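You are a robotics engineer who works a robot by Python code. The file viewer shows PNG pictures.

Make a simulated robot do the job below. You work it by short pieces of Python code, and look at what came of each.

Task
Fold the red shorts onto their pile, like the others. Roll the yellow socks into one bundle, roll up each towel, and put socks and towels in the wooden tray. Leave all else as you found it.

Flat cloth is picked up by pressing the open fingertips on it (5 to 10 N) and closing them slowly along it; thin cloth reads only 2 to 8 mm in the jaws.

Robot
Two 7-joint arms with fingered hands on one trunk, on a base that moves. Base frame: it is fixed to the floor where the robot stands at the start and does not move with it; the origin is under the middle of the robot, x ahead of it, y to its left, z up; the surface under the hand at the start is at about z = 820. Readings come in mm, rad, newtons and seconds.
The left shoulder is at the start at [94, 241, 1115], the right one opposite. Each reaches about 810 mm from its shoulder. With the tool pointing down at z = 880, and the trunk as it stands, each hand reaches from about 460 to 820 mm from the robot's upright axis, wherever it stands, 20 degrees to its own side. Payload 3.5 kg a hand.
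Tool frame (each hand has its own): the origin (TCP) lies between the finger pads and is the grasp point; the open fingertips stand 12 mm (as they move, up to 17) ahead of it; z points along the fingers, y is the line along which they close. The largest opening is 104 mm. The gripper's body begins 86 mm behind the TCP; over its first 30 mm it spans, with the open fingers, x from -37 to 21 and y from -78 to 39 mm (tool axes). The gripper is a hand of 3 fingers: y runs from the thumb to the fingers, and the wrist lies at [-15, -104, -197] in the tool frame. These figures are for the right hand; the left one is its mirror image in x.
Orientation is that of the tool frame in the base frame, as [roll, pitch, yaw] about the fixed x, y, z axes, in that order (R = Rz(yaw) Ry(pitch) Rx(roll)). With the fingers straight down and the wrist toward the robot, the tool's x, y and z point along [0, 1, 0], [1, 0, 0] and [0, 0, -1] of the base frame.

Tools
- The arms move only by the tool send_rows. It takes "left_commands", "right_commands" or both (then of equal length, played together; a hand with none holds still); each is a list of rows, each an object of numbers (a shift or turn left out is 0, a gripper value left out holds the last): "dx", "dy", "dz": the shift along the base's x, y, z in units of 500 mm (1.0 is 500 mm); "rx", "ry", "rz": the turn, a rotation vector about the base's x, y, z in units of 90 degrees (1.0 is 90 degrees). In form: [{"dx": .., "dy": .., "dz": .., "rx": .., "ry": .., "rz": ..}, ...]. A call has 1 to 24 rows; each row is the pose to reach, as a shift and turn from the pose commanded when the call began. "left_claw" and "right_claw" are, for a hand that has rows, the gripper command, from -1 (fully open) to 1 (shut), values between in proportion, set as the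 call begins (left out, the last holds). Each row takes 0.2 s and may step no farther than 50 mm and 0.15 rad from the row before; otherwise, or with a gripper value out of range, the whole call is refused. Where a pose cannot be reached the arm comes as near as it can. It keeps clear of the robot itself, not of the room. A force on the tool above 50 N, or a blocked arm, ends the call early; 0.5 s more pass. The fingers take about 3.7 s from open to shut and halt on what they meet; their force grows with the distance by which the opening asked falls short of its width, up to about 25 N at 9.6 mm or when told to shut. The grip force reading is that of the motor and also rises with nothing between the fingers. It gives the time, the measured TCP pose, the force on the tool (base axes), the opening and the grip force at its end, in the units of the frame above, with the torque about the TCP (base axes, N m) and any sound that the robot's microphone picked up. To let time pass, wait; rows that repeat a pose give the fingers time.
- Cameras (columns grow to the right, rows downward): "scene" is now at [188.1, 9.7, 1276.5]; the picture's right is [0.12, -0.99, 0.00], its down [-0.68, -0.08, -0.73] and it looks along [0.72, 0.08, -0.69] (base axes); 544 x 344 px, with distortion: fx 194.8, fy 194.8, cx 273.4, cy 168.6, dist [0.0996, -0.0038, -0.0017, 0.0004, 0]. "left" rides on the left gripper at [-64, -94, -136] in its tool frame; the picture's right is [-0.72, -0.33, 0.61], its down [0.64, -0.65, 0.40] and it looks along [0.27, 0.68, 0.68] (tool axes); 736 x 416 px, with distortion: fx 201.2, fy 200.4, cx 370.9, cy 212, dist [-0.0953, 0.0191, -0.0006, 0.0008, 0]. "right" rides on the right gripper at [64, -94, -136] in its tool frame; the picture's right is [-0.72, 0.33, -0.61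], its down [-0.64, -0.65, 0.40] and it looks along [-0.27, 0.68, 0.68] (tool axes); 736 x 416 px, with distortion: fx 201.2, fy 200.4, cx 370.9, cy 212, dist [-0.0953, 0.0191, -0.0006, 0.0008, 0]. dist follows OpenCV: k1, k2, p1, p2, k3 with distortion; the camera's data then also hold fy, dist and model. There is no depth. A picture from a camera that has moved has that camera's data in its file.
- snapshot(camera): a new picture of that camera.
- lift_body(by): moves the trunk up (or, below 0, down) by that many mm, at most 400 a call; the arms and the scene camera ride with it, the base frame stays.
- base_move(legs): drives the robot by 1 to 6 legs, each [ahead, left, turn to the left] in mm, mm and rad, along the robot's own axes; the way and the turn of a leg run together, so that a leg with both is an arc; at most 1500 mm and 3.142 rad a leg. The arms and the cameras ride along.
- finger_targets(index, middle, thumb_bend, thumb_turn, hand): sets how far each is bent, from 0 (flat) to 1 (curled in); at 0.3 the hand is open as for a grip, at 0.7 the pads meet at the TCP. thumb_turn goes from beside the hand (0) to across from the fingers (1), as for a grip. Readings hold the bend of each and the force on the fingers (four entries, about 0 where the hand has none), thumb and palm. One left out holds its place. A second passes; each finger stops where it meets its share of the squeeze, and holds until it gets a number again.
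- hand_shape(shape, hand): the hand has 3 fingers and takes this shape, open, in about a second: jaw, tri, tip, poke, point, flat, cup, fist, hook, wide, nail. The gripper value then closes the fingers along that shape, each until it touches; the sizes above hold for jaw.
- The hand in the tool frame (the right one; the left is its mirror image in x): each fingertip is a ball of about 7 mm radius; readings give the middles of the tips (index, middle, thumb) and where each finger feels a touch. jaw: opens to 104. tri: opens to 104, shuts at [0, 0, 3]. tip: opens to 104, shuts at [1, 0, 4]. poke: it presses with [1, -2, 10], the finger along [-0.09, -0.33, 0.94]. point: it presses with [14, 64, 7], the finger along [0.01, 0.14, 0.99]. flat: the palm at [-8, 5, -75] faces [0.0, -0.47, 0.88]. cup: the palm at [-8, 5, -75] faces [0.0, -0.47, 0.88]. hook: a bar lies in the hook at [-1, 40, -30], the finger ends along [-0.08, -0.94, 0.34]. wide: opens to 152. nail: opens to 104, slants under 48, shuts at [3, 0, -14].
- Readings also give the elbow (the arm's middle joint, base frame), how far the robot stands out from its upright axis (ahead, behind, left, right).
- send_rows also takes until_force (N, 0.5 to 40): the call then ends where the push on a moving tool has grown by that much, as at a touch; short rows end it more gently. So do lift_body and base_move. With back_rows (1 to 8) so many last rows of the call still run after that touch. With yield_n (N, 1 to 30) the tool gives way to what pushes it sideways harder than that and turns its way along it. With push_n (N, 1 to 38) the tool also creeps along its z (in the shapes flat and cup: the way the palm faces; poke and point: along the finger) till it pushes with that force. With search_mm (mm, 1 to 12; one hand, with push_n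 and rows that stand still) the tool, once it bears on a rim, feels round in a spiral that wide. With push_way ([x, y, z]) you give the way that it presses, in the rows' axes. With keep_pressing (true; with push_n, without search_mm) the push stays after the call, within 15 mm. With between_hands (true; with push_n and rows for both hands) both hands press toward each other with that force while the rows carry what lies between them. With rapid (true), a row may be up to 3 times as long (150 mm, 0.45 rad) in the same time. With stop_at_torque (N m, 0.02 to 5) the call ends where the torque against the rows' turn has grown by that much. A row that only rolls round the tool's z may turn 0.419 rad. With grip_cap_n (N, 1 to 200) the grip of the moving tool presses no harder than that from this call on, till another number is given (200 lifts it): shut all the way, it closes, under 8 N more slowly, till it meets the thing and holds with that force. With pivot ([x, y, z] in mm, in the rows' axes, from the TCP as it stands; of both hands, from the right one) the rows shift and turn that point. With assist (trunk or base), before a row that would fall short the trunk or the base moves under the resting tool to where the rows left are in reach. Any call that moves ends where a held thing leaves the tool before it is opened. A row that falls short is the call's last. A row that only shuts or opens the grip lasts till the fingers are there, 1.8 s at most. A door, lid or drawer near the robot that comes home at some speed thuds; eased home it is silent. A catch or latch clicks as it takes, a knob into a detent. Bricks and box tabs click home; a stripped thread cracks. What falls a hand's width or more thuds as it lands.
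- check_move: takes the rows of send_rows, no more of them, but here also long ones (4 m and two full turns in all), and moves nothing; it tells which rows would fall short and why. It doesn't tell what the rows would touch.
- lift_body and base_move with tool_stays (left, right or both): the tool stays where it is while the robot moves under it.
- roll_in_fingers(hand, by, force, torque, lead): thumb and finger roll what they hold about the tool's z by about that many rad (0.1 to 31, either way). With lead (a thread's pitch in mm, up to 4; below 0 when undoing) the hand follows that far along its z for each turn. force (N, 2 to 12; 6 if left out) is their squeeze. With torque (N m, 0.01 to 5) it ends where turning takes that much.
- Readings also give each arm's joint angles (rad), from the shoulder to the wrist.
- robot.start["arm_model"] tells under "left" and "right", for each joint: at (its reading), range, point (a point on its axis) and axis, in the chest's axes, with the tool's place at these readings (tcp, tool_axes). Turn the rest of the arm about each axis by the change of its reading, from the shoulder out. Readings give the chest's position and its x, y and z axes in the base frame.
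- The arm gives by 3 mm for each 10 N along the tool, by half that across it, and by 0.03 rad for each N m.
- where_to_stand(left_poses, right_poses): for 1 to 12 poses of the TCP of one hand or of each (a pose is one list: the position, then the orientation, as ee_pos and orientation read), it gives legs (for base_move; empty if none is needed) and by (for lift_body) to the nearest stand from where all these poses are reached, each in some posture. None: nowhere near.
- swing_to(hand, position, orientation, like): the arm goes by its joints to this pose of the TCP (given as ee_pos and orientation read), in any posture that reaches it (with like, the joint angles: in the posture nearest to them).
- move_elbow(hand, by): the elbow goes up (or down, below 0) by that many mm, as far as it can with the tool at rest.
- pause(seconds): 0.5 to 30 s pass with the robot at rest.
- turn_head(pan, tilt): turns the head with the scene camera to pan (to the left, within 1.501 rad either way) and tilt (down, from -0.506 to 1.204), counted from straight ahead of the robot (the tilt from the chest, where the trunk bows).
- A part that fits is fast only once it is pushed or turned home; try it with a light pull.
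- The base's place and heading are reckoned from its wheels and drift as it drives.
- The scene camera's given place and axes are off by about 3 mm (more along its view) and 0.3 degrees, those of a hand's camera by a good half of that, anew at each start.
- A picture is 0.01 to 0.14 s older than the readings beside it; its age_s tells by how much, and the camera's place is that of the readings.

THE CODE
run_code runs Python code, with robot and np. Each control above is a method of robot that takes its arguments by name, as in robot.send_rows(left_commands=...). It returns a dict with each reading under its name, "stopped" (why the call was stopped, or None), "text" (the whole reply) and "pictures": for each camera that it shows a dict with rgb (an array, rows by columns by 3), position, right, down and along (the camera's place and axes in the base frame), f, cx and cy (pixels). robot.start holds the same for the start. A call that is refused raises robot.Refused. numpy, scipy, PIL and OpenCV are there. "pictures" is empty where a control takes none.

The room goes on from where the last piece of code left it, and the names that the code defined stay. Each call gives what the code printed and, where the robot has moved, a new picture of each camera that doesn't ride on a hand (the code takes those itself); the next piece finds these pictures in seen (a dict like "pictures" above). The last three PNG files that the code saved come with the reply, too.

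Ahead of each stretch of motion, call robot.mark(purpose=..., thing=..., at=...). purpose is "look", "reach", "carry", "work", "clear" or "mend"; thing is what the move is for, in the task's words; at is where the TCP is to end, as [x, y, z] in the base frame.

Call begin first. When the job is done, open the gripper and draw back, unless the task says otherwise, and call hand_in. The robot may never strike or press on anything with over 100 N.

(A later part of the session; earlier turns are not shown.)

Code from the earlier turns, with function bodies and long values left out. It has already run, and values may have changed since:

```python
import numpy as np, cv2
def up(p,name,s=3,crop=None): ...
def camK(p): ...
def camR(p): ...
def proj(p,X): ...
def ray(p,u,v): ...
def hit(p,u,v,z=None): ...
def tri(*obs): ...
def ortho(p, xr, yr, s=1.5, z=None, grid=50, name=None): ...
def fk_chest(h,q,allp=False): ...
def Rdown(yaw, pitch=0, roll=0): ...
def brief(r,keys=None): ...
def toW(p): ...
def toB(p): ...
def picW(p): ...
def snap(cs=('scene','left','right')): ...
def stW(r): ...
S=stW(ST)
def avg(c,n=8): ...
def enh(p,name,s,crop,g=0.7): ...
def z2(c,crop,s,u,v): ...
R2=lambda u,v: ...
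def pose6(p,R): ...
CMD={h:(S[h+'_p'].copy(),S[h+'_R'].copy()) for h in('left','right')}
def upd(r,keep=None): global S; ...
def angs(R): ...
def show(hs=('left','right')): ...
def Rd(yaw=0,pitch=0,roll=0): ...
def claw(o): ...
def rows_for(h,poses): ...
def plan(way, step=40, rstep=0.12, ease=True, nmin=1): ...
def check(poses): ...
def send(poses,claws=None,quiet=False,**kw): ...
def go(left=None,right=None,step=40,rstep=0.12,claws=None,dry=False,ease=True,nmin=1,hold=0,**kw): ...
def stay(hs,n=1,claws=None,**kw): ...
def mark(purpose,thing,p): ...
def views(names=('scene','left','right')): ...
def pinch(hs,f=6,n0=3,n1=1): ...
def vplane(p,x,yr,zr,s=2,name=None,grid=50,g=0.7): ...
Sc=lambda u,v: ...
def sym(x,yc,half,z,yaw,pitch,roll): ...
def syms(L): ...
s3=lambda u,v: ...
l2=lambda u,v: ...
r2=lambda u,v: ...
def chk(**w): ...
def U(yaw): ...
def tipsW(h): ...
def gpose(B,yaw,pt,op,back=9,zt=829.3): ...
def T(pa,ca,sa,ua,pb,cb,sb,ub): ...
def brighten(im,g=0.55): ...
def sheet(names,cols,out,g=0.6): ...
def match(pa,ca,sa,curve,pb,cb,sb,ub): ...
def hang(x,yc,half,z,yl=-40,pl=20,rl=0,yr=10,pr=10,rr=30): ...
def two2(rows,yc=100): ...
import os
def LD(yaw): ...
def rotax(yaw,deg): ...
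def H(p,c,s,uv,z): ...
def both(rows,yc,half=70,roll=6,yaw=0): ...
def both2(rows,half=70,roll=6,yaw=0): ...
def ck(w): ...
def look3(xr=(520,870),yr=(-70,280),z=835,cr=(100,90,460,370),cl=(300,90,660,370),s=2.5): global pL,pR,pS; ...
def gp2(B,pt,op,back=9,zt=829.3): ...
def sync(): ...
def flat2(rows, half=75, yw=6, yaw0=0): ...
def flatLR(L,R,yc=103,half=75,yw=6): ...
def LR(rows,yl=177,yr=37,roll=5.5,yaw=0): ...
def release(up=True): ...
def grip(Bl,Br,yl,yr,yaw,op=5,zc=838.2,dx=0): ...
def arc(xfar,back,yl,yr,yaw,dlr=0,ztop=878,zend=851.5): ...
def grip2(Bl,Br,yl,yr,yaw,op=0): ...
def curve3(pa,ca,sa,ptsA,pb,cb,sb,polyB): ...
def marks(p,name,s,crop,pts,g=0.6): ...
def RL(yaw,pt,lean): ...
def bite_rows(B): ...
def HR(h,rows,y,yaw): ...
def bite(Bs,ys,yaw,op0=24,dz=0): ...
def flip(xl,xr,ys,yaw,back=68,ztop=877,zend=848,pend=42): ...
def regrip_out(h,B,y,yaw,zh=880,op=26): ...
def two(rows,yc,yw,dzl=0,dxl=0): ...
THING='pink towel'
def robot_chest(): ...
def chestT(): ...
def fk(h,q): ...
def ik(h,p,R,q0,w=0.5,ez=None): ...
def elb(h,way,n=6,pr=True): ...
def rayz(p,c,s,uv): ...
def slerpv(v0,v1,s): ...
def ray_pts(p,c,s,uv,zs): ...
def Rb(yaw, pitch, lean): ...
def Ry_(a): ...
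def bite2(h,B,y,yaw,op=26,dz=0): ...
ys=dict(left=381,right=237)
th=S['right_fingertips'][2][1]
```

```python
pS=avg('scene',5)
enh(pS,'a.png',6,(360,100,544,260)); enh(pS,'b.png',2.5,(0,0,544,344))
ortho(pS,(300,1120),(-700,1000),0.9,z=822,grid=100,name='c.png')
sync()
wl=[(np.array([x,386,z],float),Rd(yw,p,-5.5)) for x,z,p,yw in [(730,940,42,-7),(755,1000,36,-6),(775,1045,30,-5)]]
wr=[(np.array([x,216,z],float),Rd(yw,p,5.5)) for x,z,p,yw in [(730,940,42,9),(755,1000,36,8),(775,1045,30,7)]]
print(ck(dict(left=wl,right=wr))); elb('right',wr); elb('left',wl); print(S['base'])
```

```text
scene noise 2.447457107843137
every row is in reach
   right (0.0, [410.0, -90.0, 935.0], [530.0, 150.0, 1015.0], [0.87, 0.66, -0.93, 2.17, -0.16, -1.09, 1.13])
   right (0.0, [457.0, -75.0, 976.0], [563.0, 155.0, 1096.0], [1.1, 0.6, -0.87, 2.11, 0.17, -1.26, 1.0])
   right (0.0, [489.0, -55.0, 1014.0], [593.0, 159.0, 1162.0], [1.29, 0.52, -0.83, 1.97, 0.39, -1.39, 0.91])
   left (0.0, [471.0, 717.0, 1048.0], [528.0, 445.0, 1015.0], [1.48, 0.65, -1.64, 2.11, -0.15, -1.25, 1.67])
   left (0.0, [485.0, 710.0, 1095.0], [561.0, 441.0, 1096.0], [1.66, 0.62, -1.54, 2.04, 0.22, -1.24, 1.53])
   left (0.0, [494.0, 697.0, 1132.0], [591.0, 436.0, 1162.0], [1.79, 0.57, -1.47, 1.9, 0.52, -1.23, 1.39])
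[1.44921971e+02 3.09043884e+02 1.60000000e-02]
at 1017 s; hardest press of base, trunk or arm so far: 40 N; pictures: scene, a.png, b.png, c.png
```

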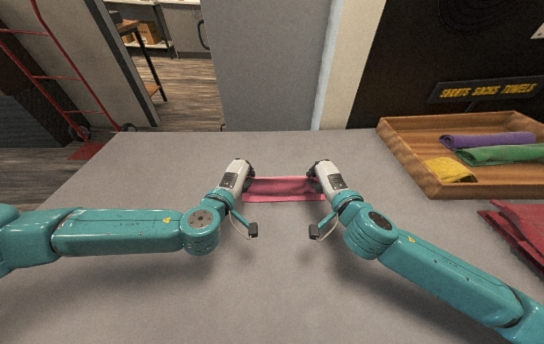

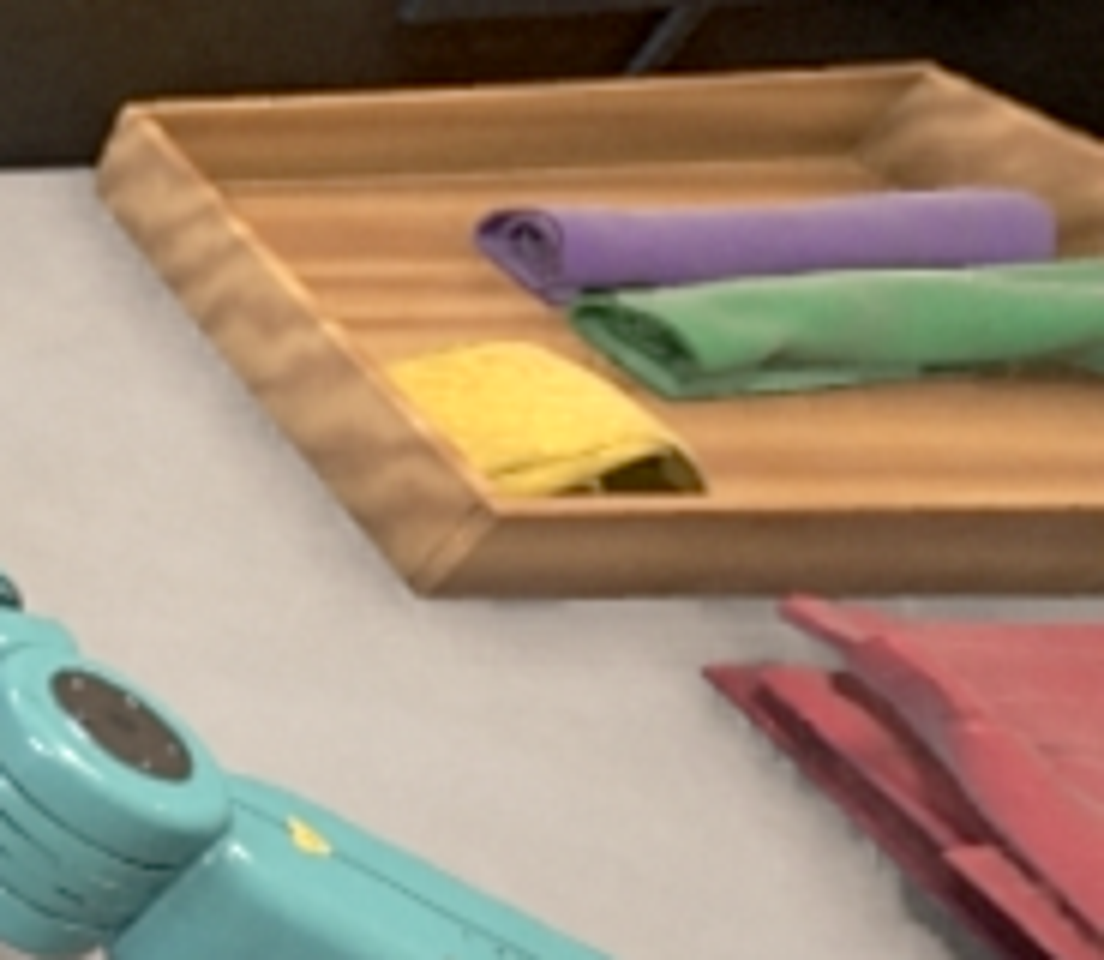

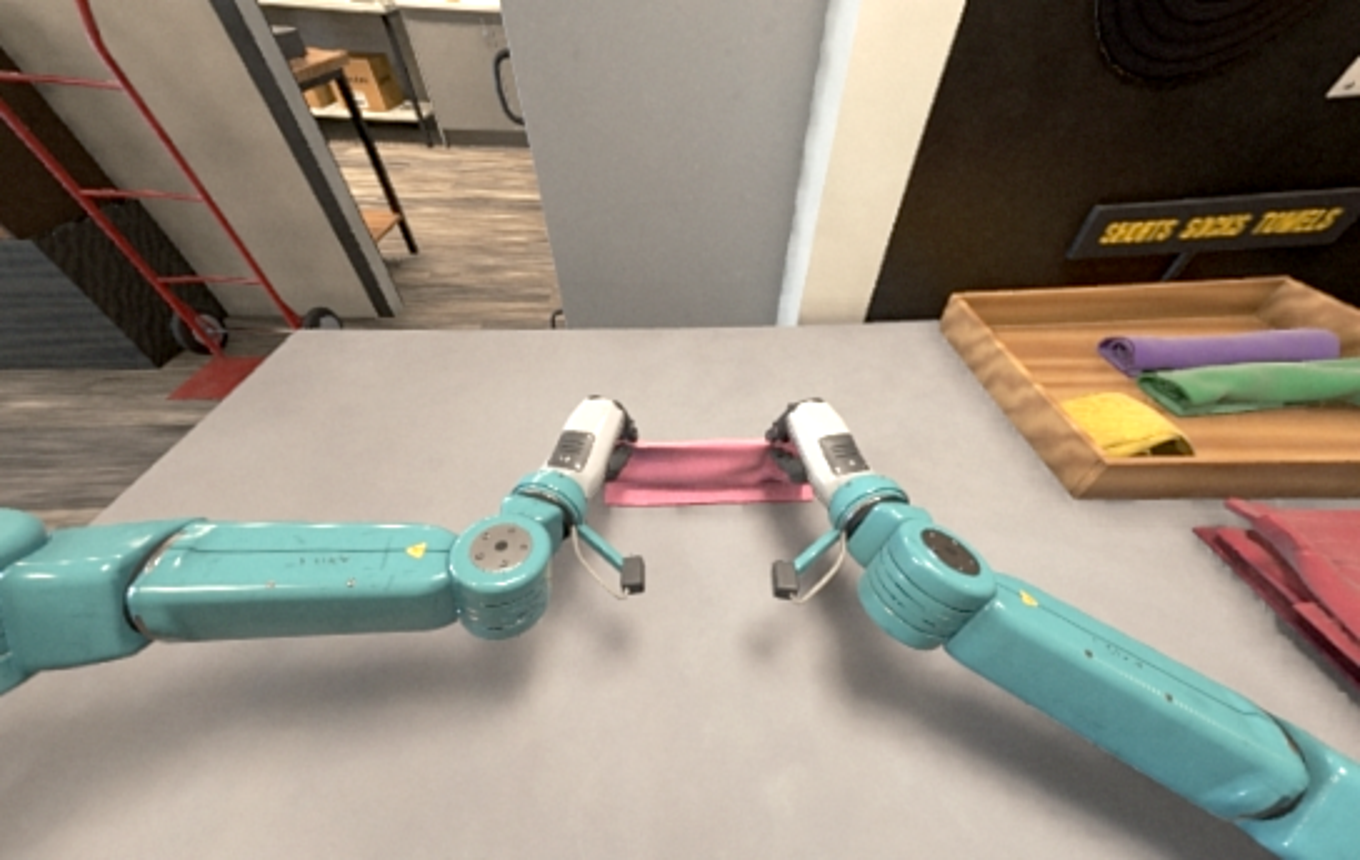

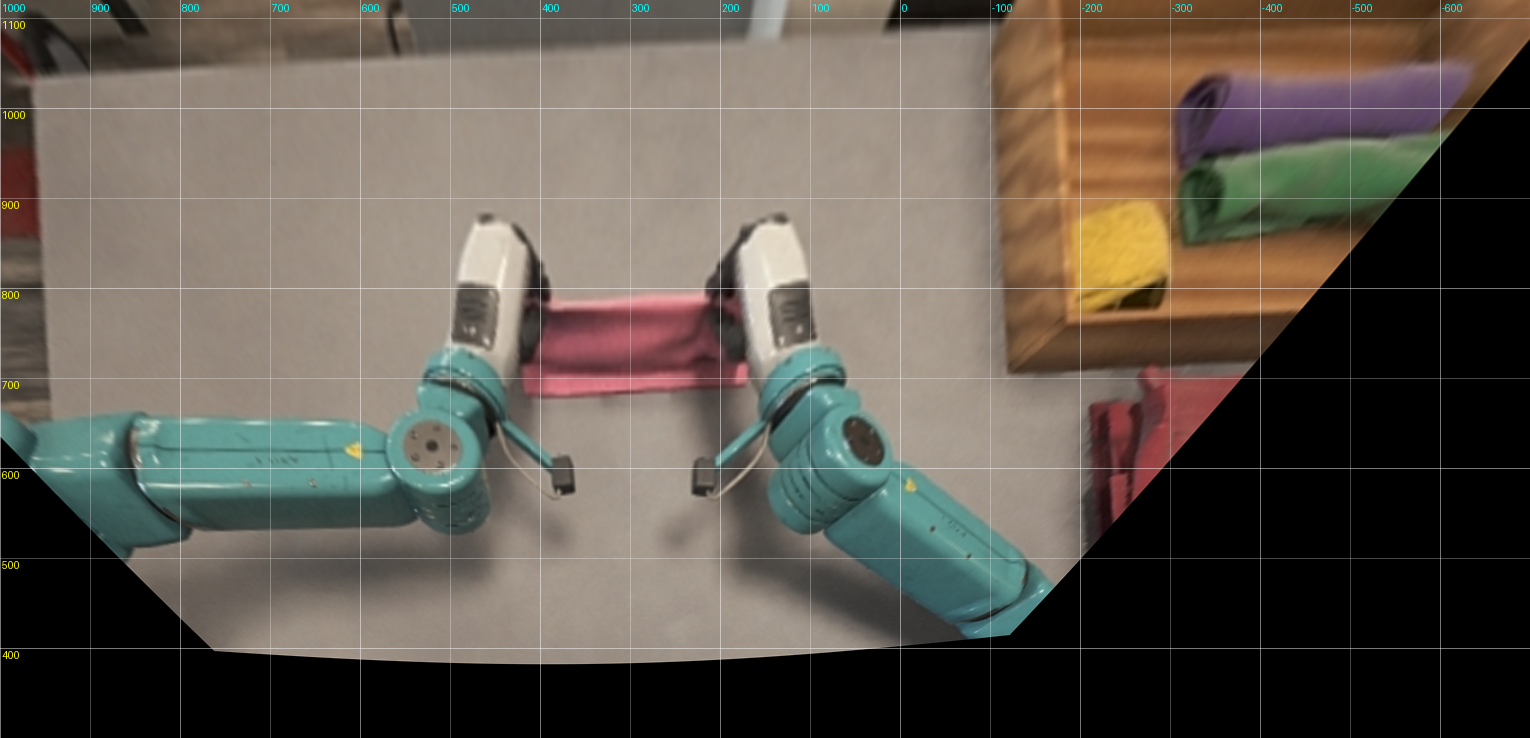

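```python
mark('carry',THING,np.array([830,-350,1045.]))
go(left=wl,right=wr,step=30)
for h in ys: print(S[h+'_fingertips'], toW(np.array(S[h+'_elbow'])).round())
pS=avg('scene',2); enh(pS,'s0.png',4,(170,60,400,240))
if all(S[h+'_fingertips'][2][1]<-9 for h in ys):
    r=robot.base_move(legs=[[10,-730,0.03]]); upd(r); sync(); show()
    bx,by=S['base'][:2]; CH=chestT()
    pS=avg('scene',4); pL=avg('left',3); pR=avg('right',3)
    enh(pS,'a.png',4,(130,60,430,280)); enh(pL,'b.png',2,(0,0,736,416)); enh(pR,'c.png',2,(0,0,736,416))
```

```text
t 1019.3 stopped None base [1.4482e+02 3.0903e+02 2.0000e-02] chest [ 213.  313. 1127.] {}
  left [ 774.8  385.9 1045.2] ypr [-5. 30. -5.] F [-0.3 -1.6 -1.8] open 0.0 grip 25.5 ff [0.0, 0.0, 0.0, 0.0, 0.0, 0.0]
  right [ 775.3  216.4 1045.7] ypr [ 7. 30.  6.] F [ 1.2 -0.4  1. ] open 0.0 grip 24.8 ff [0.0, 0.0, 0.1, 0.0, 0.0, 0.0]
  >> left joints allow a turn about the tool's z of: [0.873, -2.094]
  >> right joints allow a turn about the tool's z of: [0.873, -3.665]
  >> hardest press of base, trunk or arm so far: 40 N
  >> stops so far: 1
[[-5.8, -0.4, 2.7], [10.5, -2.2, 3.3], [-0.7, -15.1, 2.2]] [ 495.  696. 1132.]
[[7.5, 2.7, 3.8], [-11.4, 2.0, 5.6], [1.1, -14.7, 3.8]] [ 489.  -54. 1014.]
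scene noise 2.633845616735066
t 1023.8 stopped None base [ 1.8919e+02 -4.0438e+02  8.0000e-02] chest [ 258. -399. 1127.] {}
  left [ 814.  -289.6 1045.1] ypr [-1. 30. -5.] F [-0.  -1.  -1.9] open 0.0 grip 25.3 ff [0.0, 0.1, 0.1, 0.0, 0.1, 0.0]
  right [ 825.4 -459.  1045.6] ypr [10. 30.  6.] F [1.  0.1 1. ] open 0.0 grip 24.8 ff [0.1, 0.0, 0.0, 0.0, 0.0, 0.1]
  >> hardest press of base, trunk or arm so far: 40 N
  >> stops so far: 1
scene noise 2.5333661080711356
left noise 2.3795736221432553
right noise 10.989134789576365
at 1025 s; hardest press of base, trunk or arm so far: 40 N; pictures: scene, a.png, b.png, c.png
```

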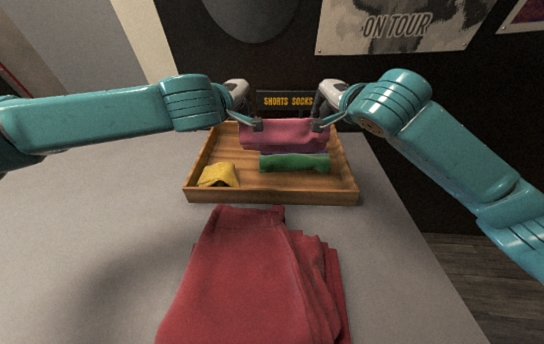

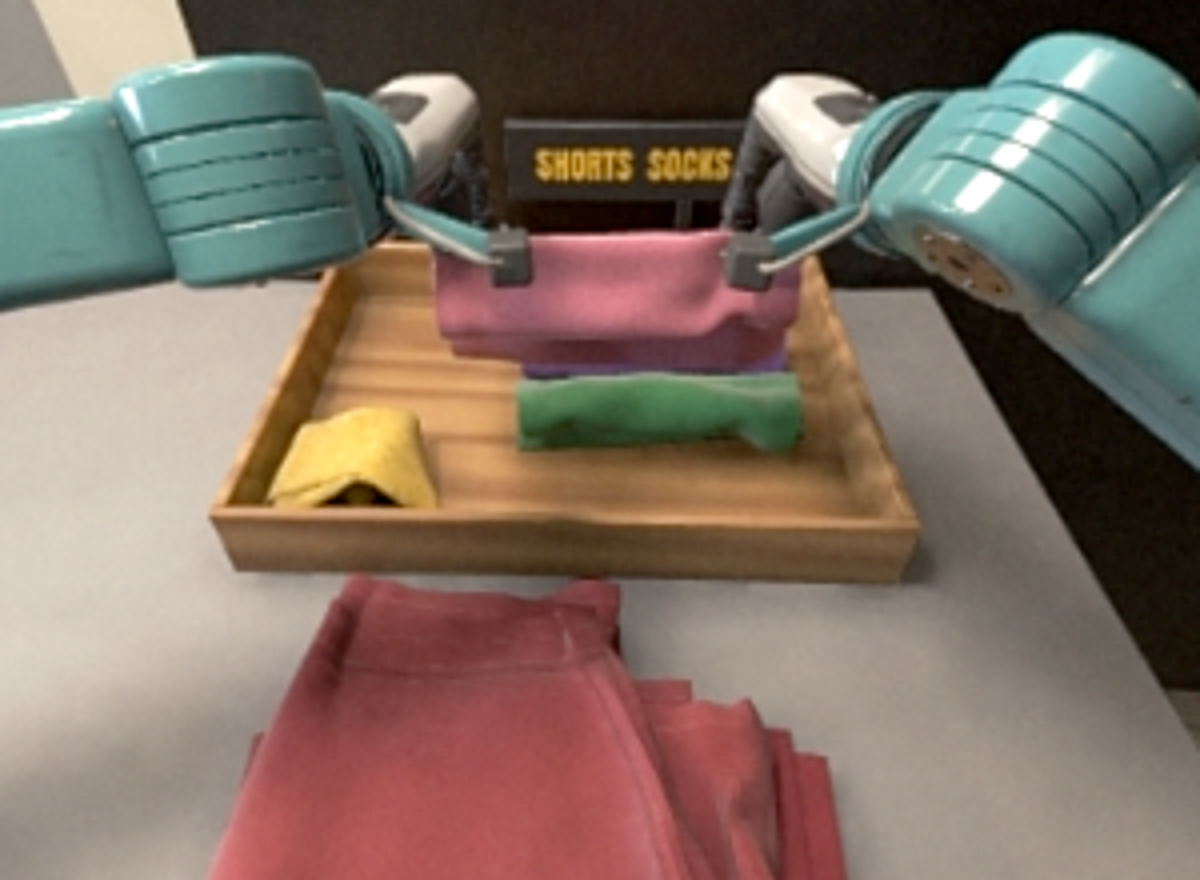

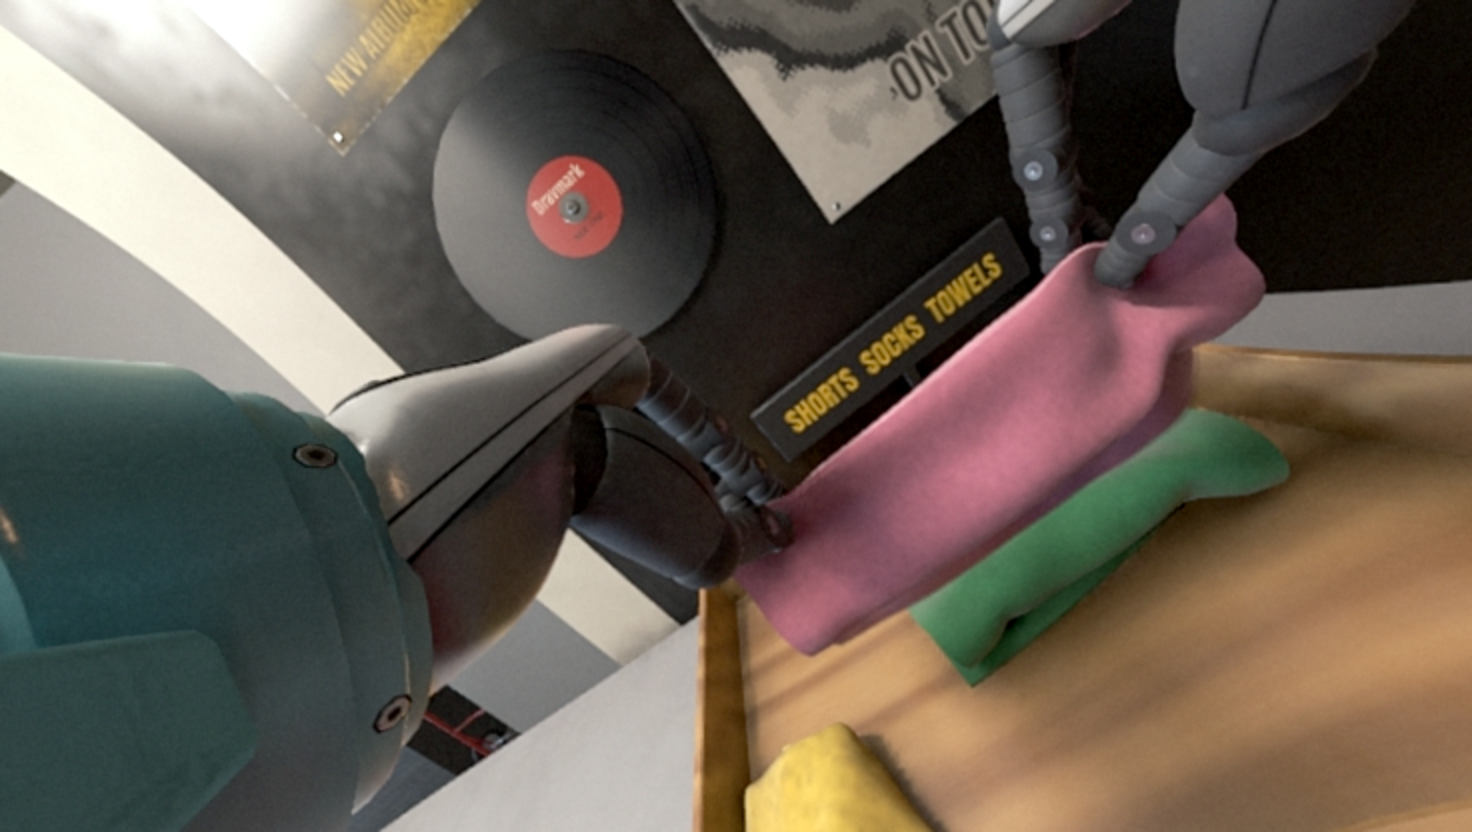

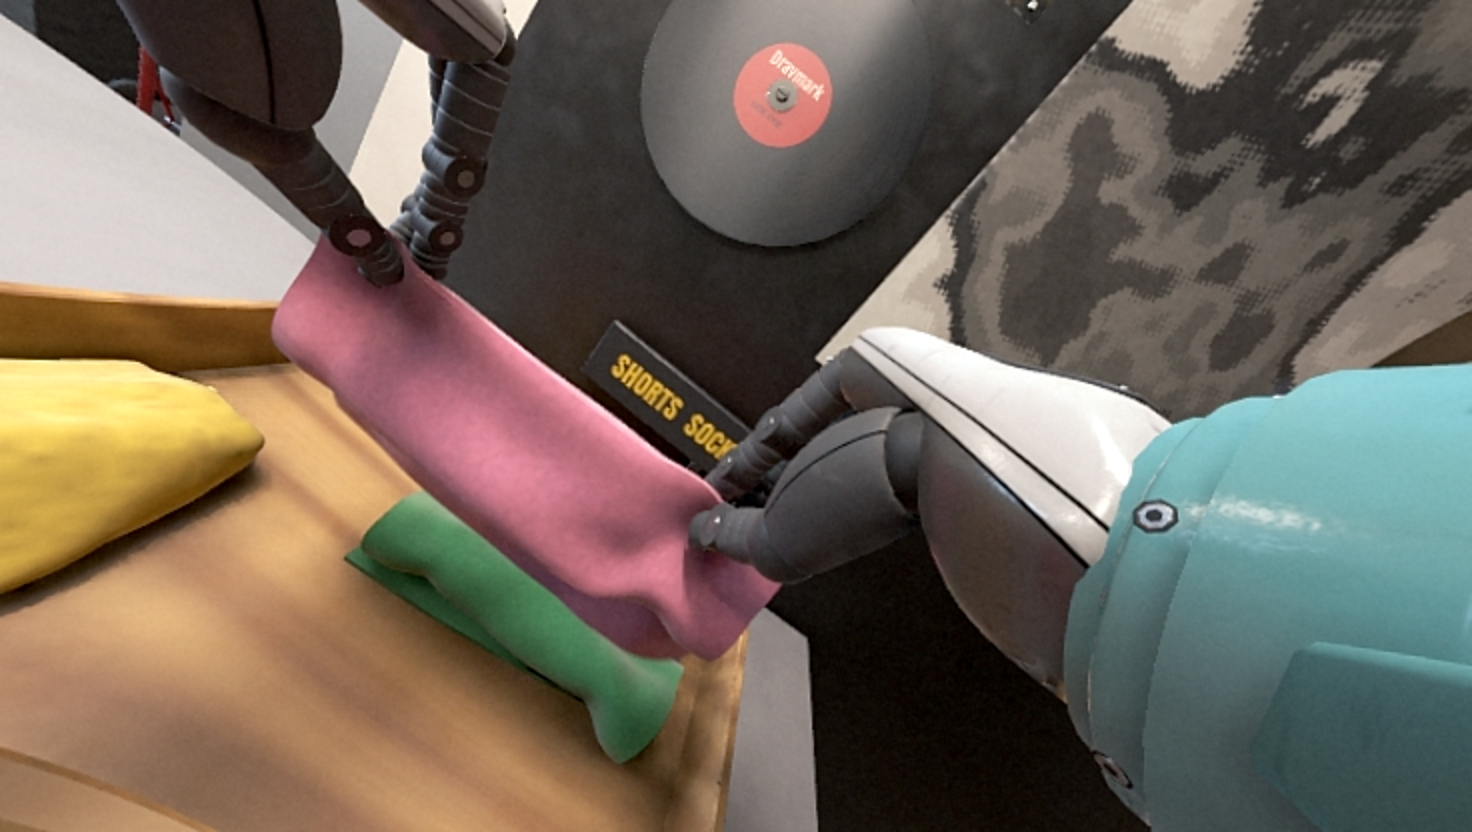

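```python
ortho(pS,(680,1000),(-650,-80),2.0,z=885,grid=50,name='a.png'); ortho(pS,(680,1000),(-650,-80),2.0,z=831,grid=50,name='b.png')
ortho(pL,(680,1000),(-650,-80),2.0,z=831,grid=50,name='c.png'); ortho(pR,(680,1000),(-650,-80),2.0,z=831,grid=50,name='d.png')
sheet(['a.png','b.png'],2,'t1.png',g=0.7); sheet(['c.png','d.png'],2,'t2.png',g=0.7)
for n in 'abcd': os.remove(n+'.png')
cS=(130,60,430,280)
print('rim outer',ray_pts(pS,cS,4,(210,517),[885]),ray_pts(pS,cS,4,(920,528),[885]))
print('rim inner',ray_pts(pS,cS,4,(228,505),[885]),ray_pts(pS,cS,4,(400,508),[885]),ray_pts(pS,cS,4,(720,514),[885]),ray_pts(pS,cS,4,(898,517),[885]))
print('base',ray_pts(pS,cS,4,(235,571),[822]),ray_pts(pS,cS,4,(900,583),[822]))
print('green lip',T(pL,(0,0),2,(973,686),pR,(0,0),2,(344,559)),'green right',T(pL,(0,0),2,(1288,470),pR,(0,0),2,(622,762)))
print('tail L',T(pS,cS,4,(455,354),pR,(0,0),2,(337,403)),T(pS,cS,4,(455,354),pL,(0,0),2,(843,641)))
print('core L',T(pL,(0,0),2,(810,655),pR,(0,0),2,(274,340)),'core R',T(pL,(0,0),2,(1263,295),pR,(0,0),2,(712,660)))
```

```text
rim outer [array([ 700., -118.,  885.])] [array([ 731., -587.,  885.])]
rim inner [array([ 712., -125.,  885.])] [array([ 718., -241.,  885.])] [array([ 731., -458.,  885.])] [array([ 739., -575.,  885.])]
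base [array([ 704., -115.,  822.])] [array([ 733., -592.,  822.])]
green lip (array([ 831.9, -306.6,  838.8]), [0.1, 0.1]) green right (array([ 834.4, -523.4,  855.1]), [0.2, 0.2])
tail L (array([ 834.4, -260. ,  930. ]), [0.0, 0.0]) (array([ 840.7, -260.4,  924.1]), [2.4, 2.4])
core L (array([ 789. , -268.9,  982.9]), [0.2, 0.2]) core R (array([ 800. , -496.4,  996.1]), [0.5, 0.5])
at 1025 s; hardest press of base, trunk or arm so far: 40 N; pictures: none, as the robot has not moved
```

View /workdir/runs/start0/t1.png

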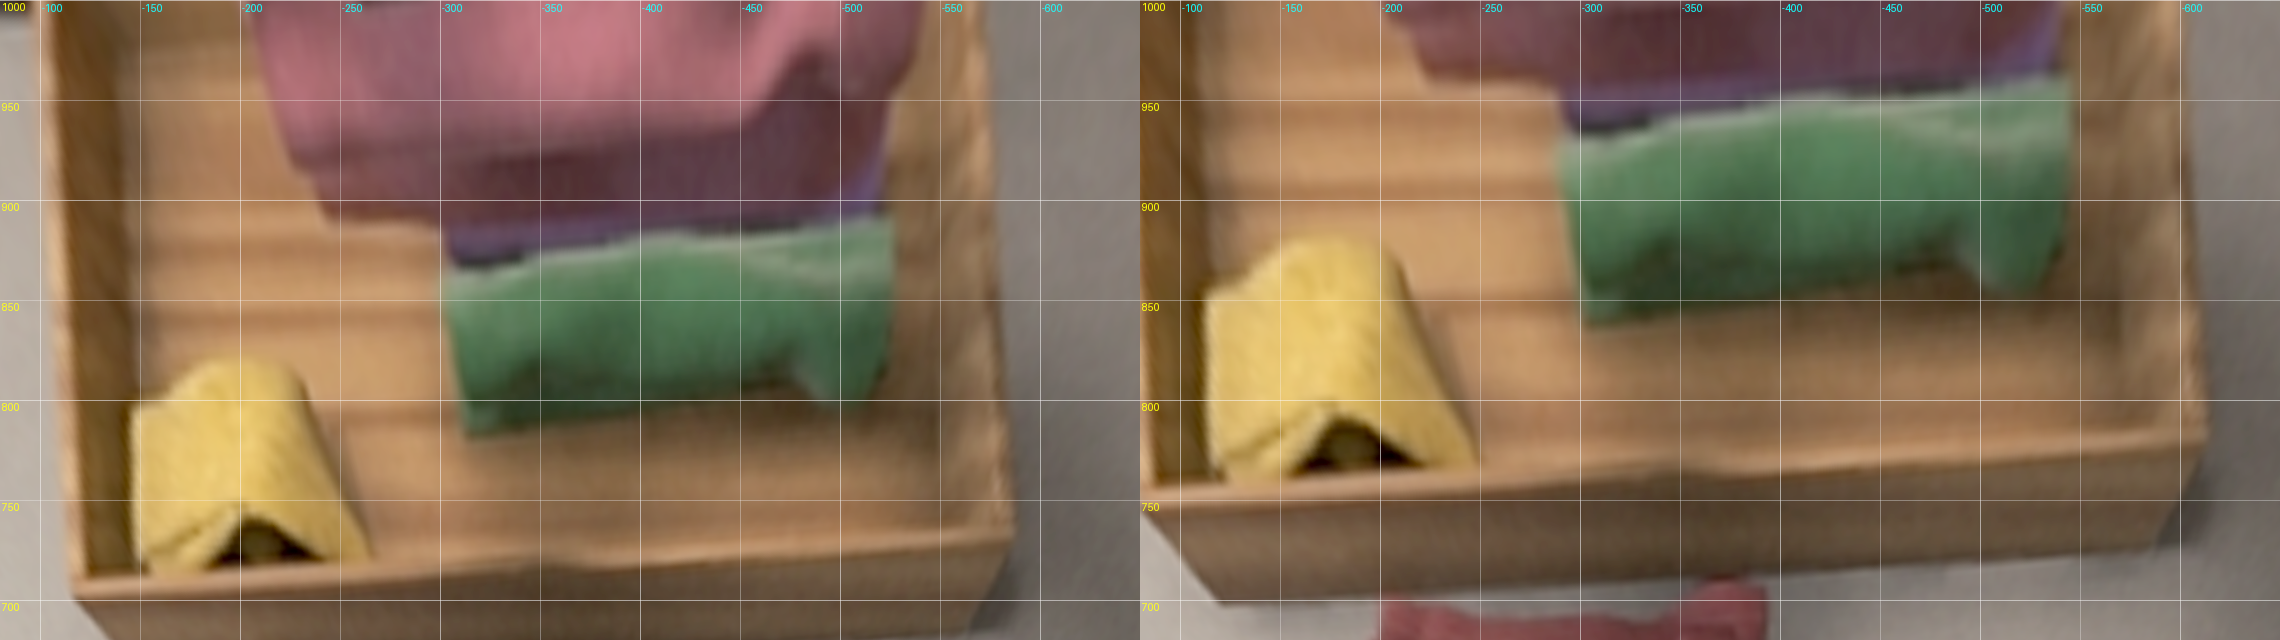

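View /workdir/runs/start0/t2.png

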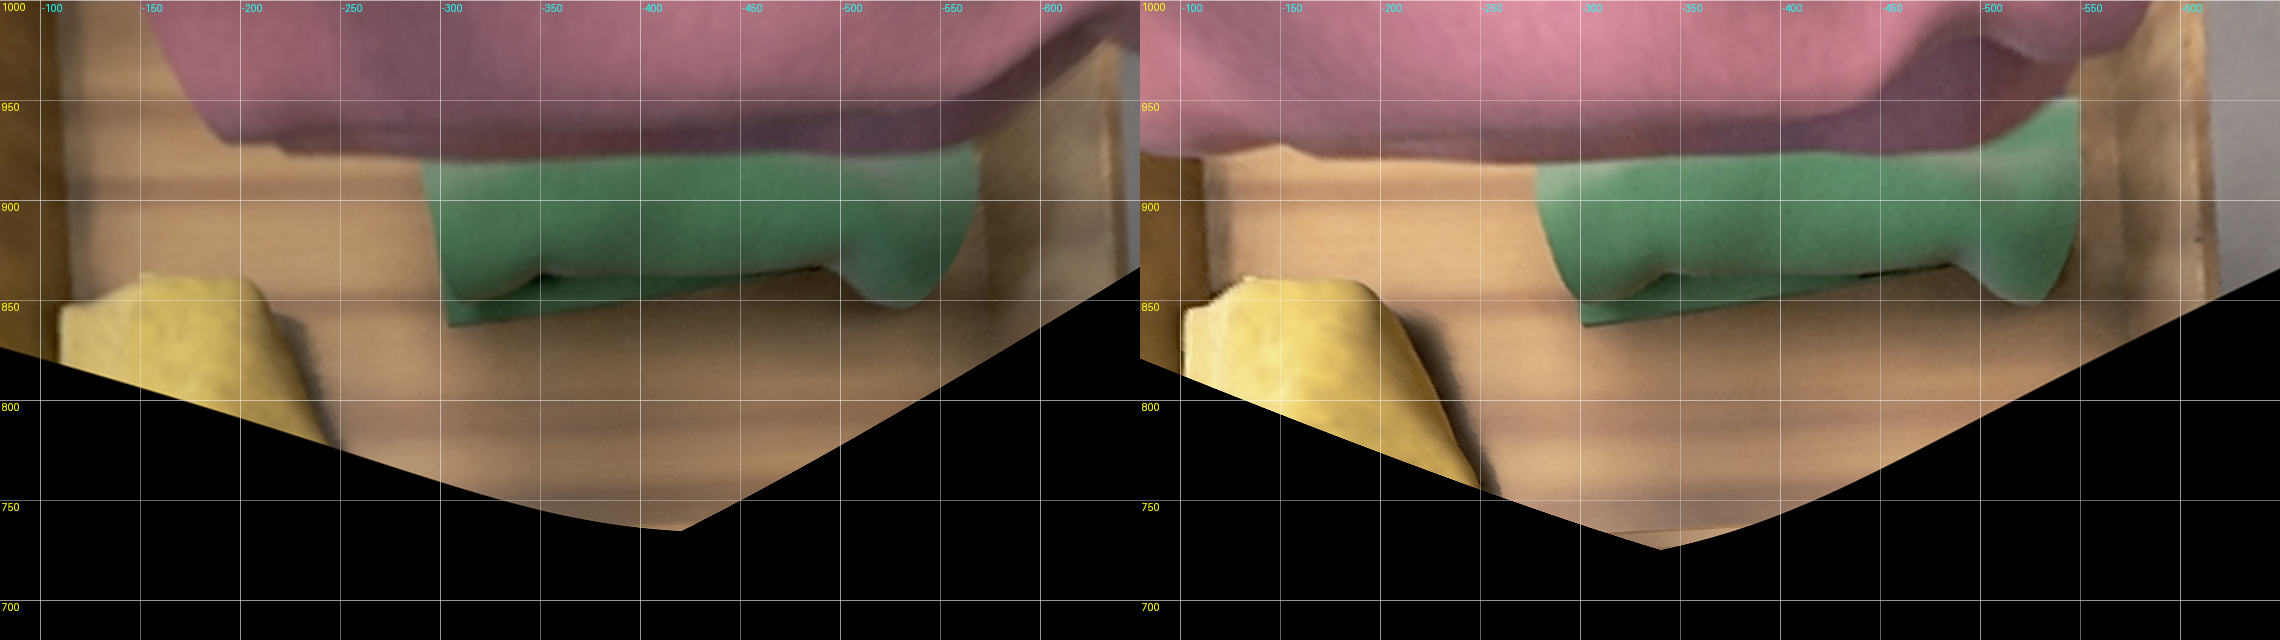

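```python
sync()
def TR(rows,sp=7,dxr=10):
    wl=[(np.array([x,-323+(x-800)*0.06,z],float),Rd(3.4-sp,p,-5.5)) for x,z,p in rows]
    wr=[(np.array([x+dxr,-492+(x-800)*0.06,z],float),Rd(3.4+sp,p,5.5)) for x,z,p in rows]
    return dict(left=wl,right=wr)
w=TR([(786,1000,28),(774,958,28),(780,942,29),(805,925,33),(829,911,38),(838,906,42)])
w2=TR([(818,898,42),(800,887,34),(786,874,23),(778,865,15)])
t=ck({h:w[h]+w2[h] for h in w}); print(t); elb('right',w['right']+w2['right']); elb('left',w['left']+w2['left'])
if 'short' not in t:
    mark('carry',THING,w['left'][-1][0])
    go(**w,step=18)
    for h in ys: print(S[h+'_fingertips'])
    look3(xr=(700,960),yr=(-600,-220),z=835)
```

```text
every row is in reach
   right (0.0, [525.0, -788.0, 993.0], [621.0, -559.0, 1123.0], [1.14, 0.66, -0.81, 2.13, 0.38, -1.36, 0.95])
   right (0.0, [506.0, -796.0, 972.0], [609.0, -560.0, 1081.0], [1.03, 0.69, -0.85, 2.16, 0.28, -1.3, 1.0])
   right (0.0, [500.0, -797.0, 964.0], [613.0, -560.0, 1062.0], [0.99, 0.69, -0.86, 2.13, 0.22, -1.24, 1.01])
   right (0.0, [495.0, -792.0, 953.0], [631.0, -560.0, 1032.0], [0.95, 0.67, -0.88, 2.04, 0.1, -1.09, 1.03])
   right (0.0, [489.0, -784.0, 940.0], [646.0, -560.0, 1000.0], [0.9, 0.64, -0.88, 1.93, -0.05, -0.94, 1.08])
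   right (0.0, [482.0, -779.0, 930.0], [650.0, -561.0, 981.0], [0.86, 0.62, -0.86, 1.89, -0.17, -0.85, 1.12])
   right (0.0, [469.0, -786.0, 924.0], [630.0, -562.0, 973.0], [0.8, 0.64, -0.86, 1.96, -0.21, -0.88, 1.15])
   right (0.0, [476.0, -792.0, 934.0], [624.0, -561.0, 990.0], [0.84, 0.67, -0.89, 2.01, -0.03, -1.0, 1.08])
   right (0.0, [491.0, -790.0, 947.0], [633.0, -557.0, 1013.0], [0.92, 0.67, -0.9, 2.0, 0.21, -1.15, 1.0])
   right (0.0, [502.0, -784.0, 955.0], [645.0, -554.0, 1026.0], [0.98, 0.65, -0.91, 1.96, 0.37, -1.24, 0.95])
   left (0.0, [522.0, -11.0, 1111.0], [605.0, -278.0, 1123.0], [1.72, 0.51, -1.51, 1.97, 0.44, -1.28, 1.47])
   left (0.0, [518.0, -9.0, 1086.0], [593.0, -279.0, 1081.0], [1.64, 0.52, -1.57, 2.01, 0.32, -1.28, 1.53])
   left (0.0, [517.0, -11.0, 1076.0], [597.0, -279.0, 1062.0], [1.6, 0.52, -1.59, 1.98, 0.25, -1.25, 1.56])
   left (0.0, [517.0, -16.0, 1061.0], [614.0, -277.0, 1032.0], [1.55, 0.5, -1.61, 1.89, 0.11, -1.17, 1.6])
   left (0.0, [516.0, -22.0, 1044.0], [629.0, -275.0, 1000.0], [1.49, 0.48, -1.63, 1.78, -0.06, -1.09, 1.66])
   left (0.0, [514.0, -26.0, 1033.0], [633.0, -274.0, 981.0], [1.45, 0.47, -1.64, 1.74, -0.19, -1.07, 1.72])
   left (0.0, [509.0, -20.0, 1026.0], [613.0, -275.0, 973.0], [1.43, 0.49, -1.65, 1.81, -0.22, -1.12, 1.73])
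   left (0.0, [511.0, -18.0, 1036.0], [607.0, -277.0, 990.0], [1.46, 0.49, -1.65, 1.86, -0.03, -1.15, 1.65])
   left (0.0, [517.0, -20.0, 1050.0], [616.0, -279.0, 1013.0], [1.52, 0.48, -1.63, 1.85, 0.25, -1.16, 1.56])
   left (0.0, [522.0, -25.0, 1060.0], [629.0, -281.0, 1026.0], [1.55, 0.47, -1.62, 1.81, 0.45, -1.15, 1.48])
t 1028.7 stopped None base [ 1.8926e+02 -4.0478e+02  8.0000e-02] chest [ 258. -400. 1127.] {}
  left [ 837.9 -320.9  906.7] ypr [-3. 42. -6.] F [-0.3 -1.8 -2.2] open 0.0 grip 25.0 ff [0.1, 0.0, 0.0, 0.0, 0.1, 0.1]
  right [ 848.4 -490.6  905.8] ypr [11. 42.  5.] F [ 1.6 -0.2  1.3] open 0.0 grip 25.5 ff [0.0, 0.0, 0.0, 0.0, 0.1, 0.0]
  >> left joints allow a turn about the tool's z of: [5.934, -2.793]
  >> right joints allow a turn about the tool's z of: [2.793, -5.76]
  >> hardest press of base, trunk or arm so far: 40 N
  >> stops so far: 1
[[-5.8, -0.4, 2.7], [10.5, -2.2, 3.3], [-0.7, -15.1, 2.2]]
[[7.5, 2.7, 3.8], [-11.4, 2.0, 5.6], [1.1, -14.7, 3.8]]
right noise 2.912451226309922
left noise 10.170643682065217
scene noise 2.443652388280894
at 1029 s; hardest press of base, trunk or arm so far: 40 N; pictures: scene, o1.png, o2.png
```

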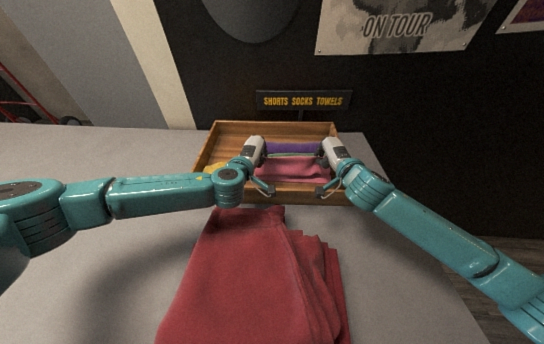

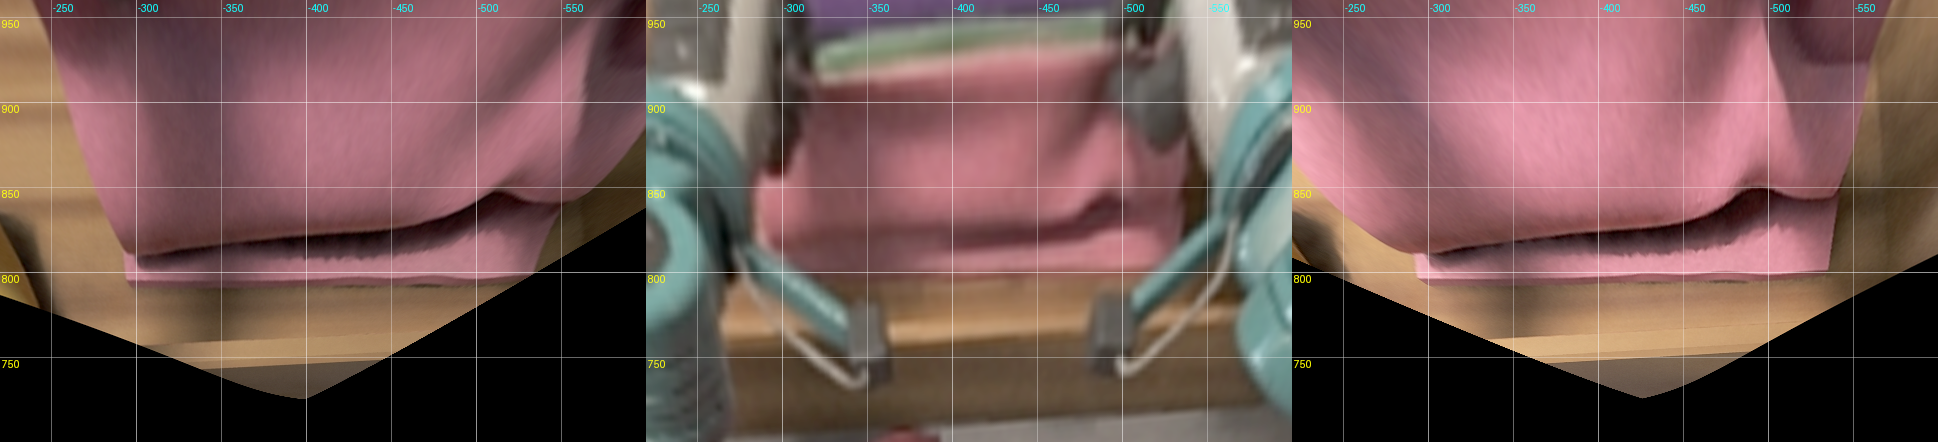

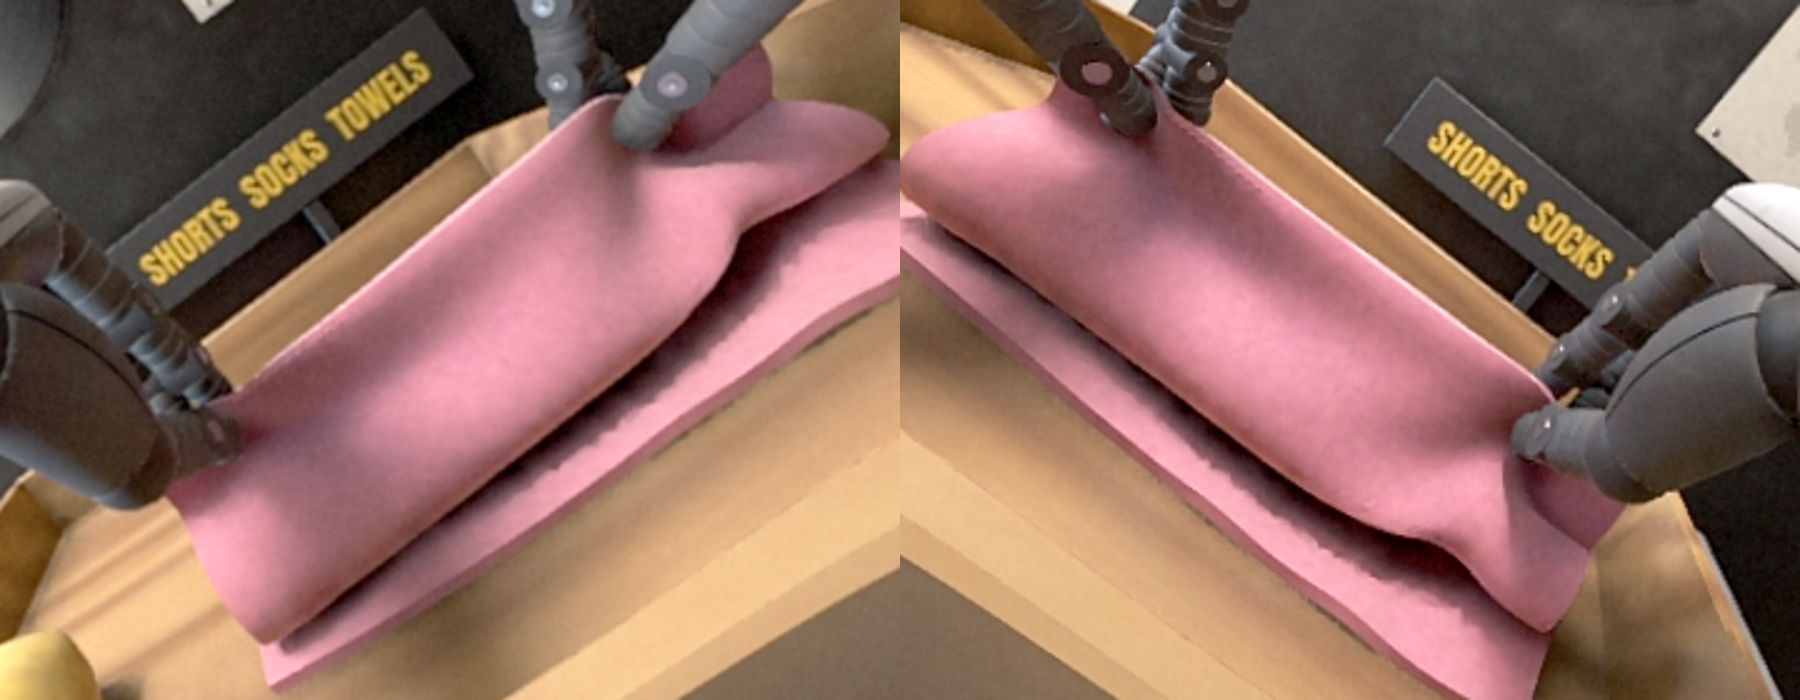

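```python
sync()
w2=TR([(818,902,44),(799,892,37),(785,879,25),(776,868,13)])
t=ck(w2); print(t)
if 'short' not in t:
    mark('work',THING,w2['left'][-1][0])
    go(**w2,step=11,rstep=0.1)
    for h in ys: print(S[h+'_fingertips'])
    look3(xr=(700,960),yr=(-600,-220),z=850)
```

```text
every row is in reach
t 1031.3 stopped None base [ 1.8926e+02 -4.0478e+02  8.0000e-02] chest [ 258. -400. 1128.] {}
  left [ 775.9 -324.5  868.2] ypr [-4. 13. -5.] F [ 0.3 -0.7  0.1] open 0.0 grip 25.7 ff [0.1, 0.0, 0.0, 0.0, 0.0, 0.1]
  right [ 785.6 -493.3  868.9] ypr [10. 13.  6.] F [0.7 0.5 1.6] open 0.0 grip 24.8 ff [0.1, 0.1, 0.1, 0.0, 0.1, 0.0]
  >> left joints allow a turn about the tool's z of: [0.873, -2.269]
  >> right joints allow a turn about the tool's z of: [1.047, -3.491]
  >> hardest press of base, trunk or arm so far: 40 N
  >> stops so far: 1
[[-5.9, -0.7, 3.1], [10.5, -2.2, 3.3], [-0.7, -15.1, 2.2]]
[[7.6, 1.7, 3.8], [-10.7, 1.1, 4.7], [2.5, -16.6, 2.9]]
right noise 10.208191802536232
left noise 3.5153386723104796
scene noise 2.445031064751482
at 1031 s; hardest press of base, trunk or arm so far: 40 N; pictures: scene, o1.png, o2.png
```

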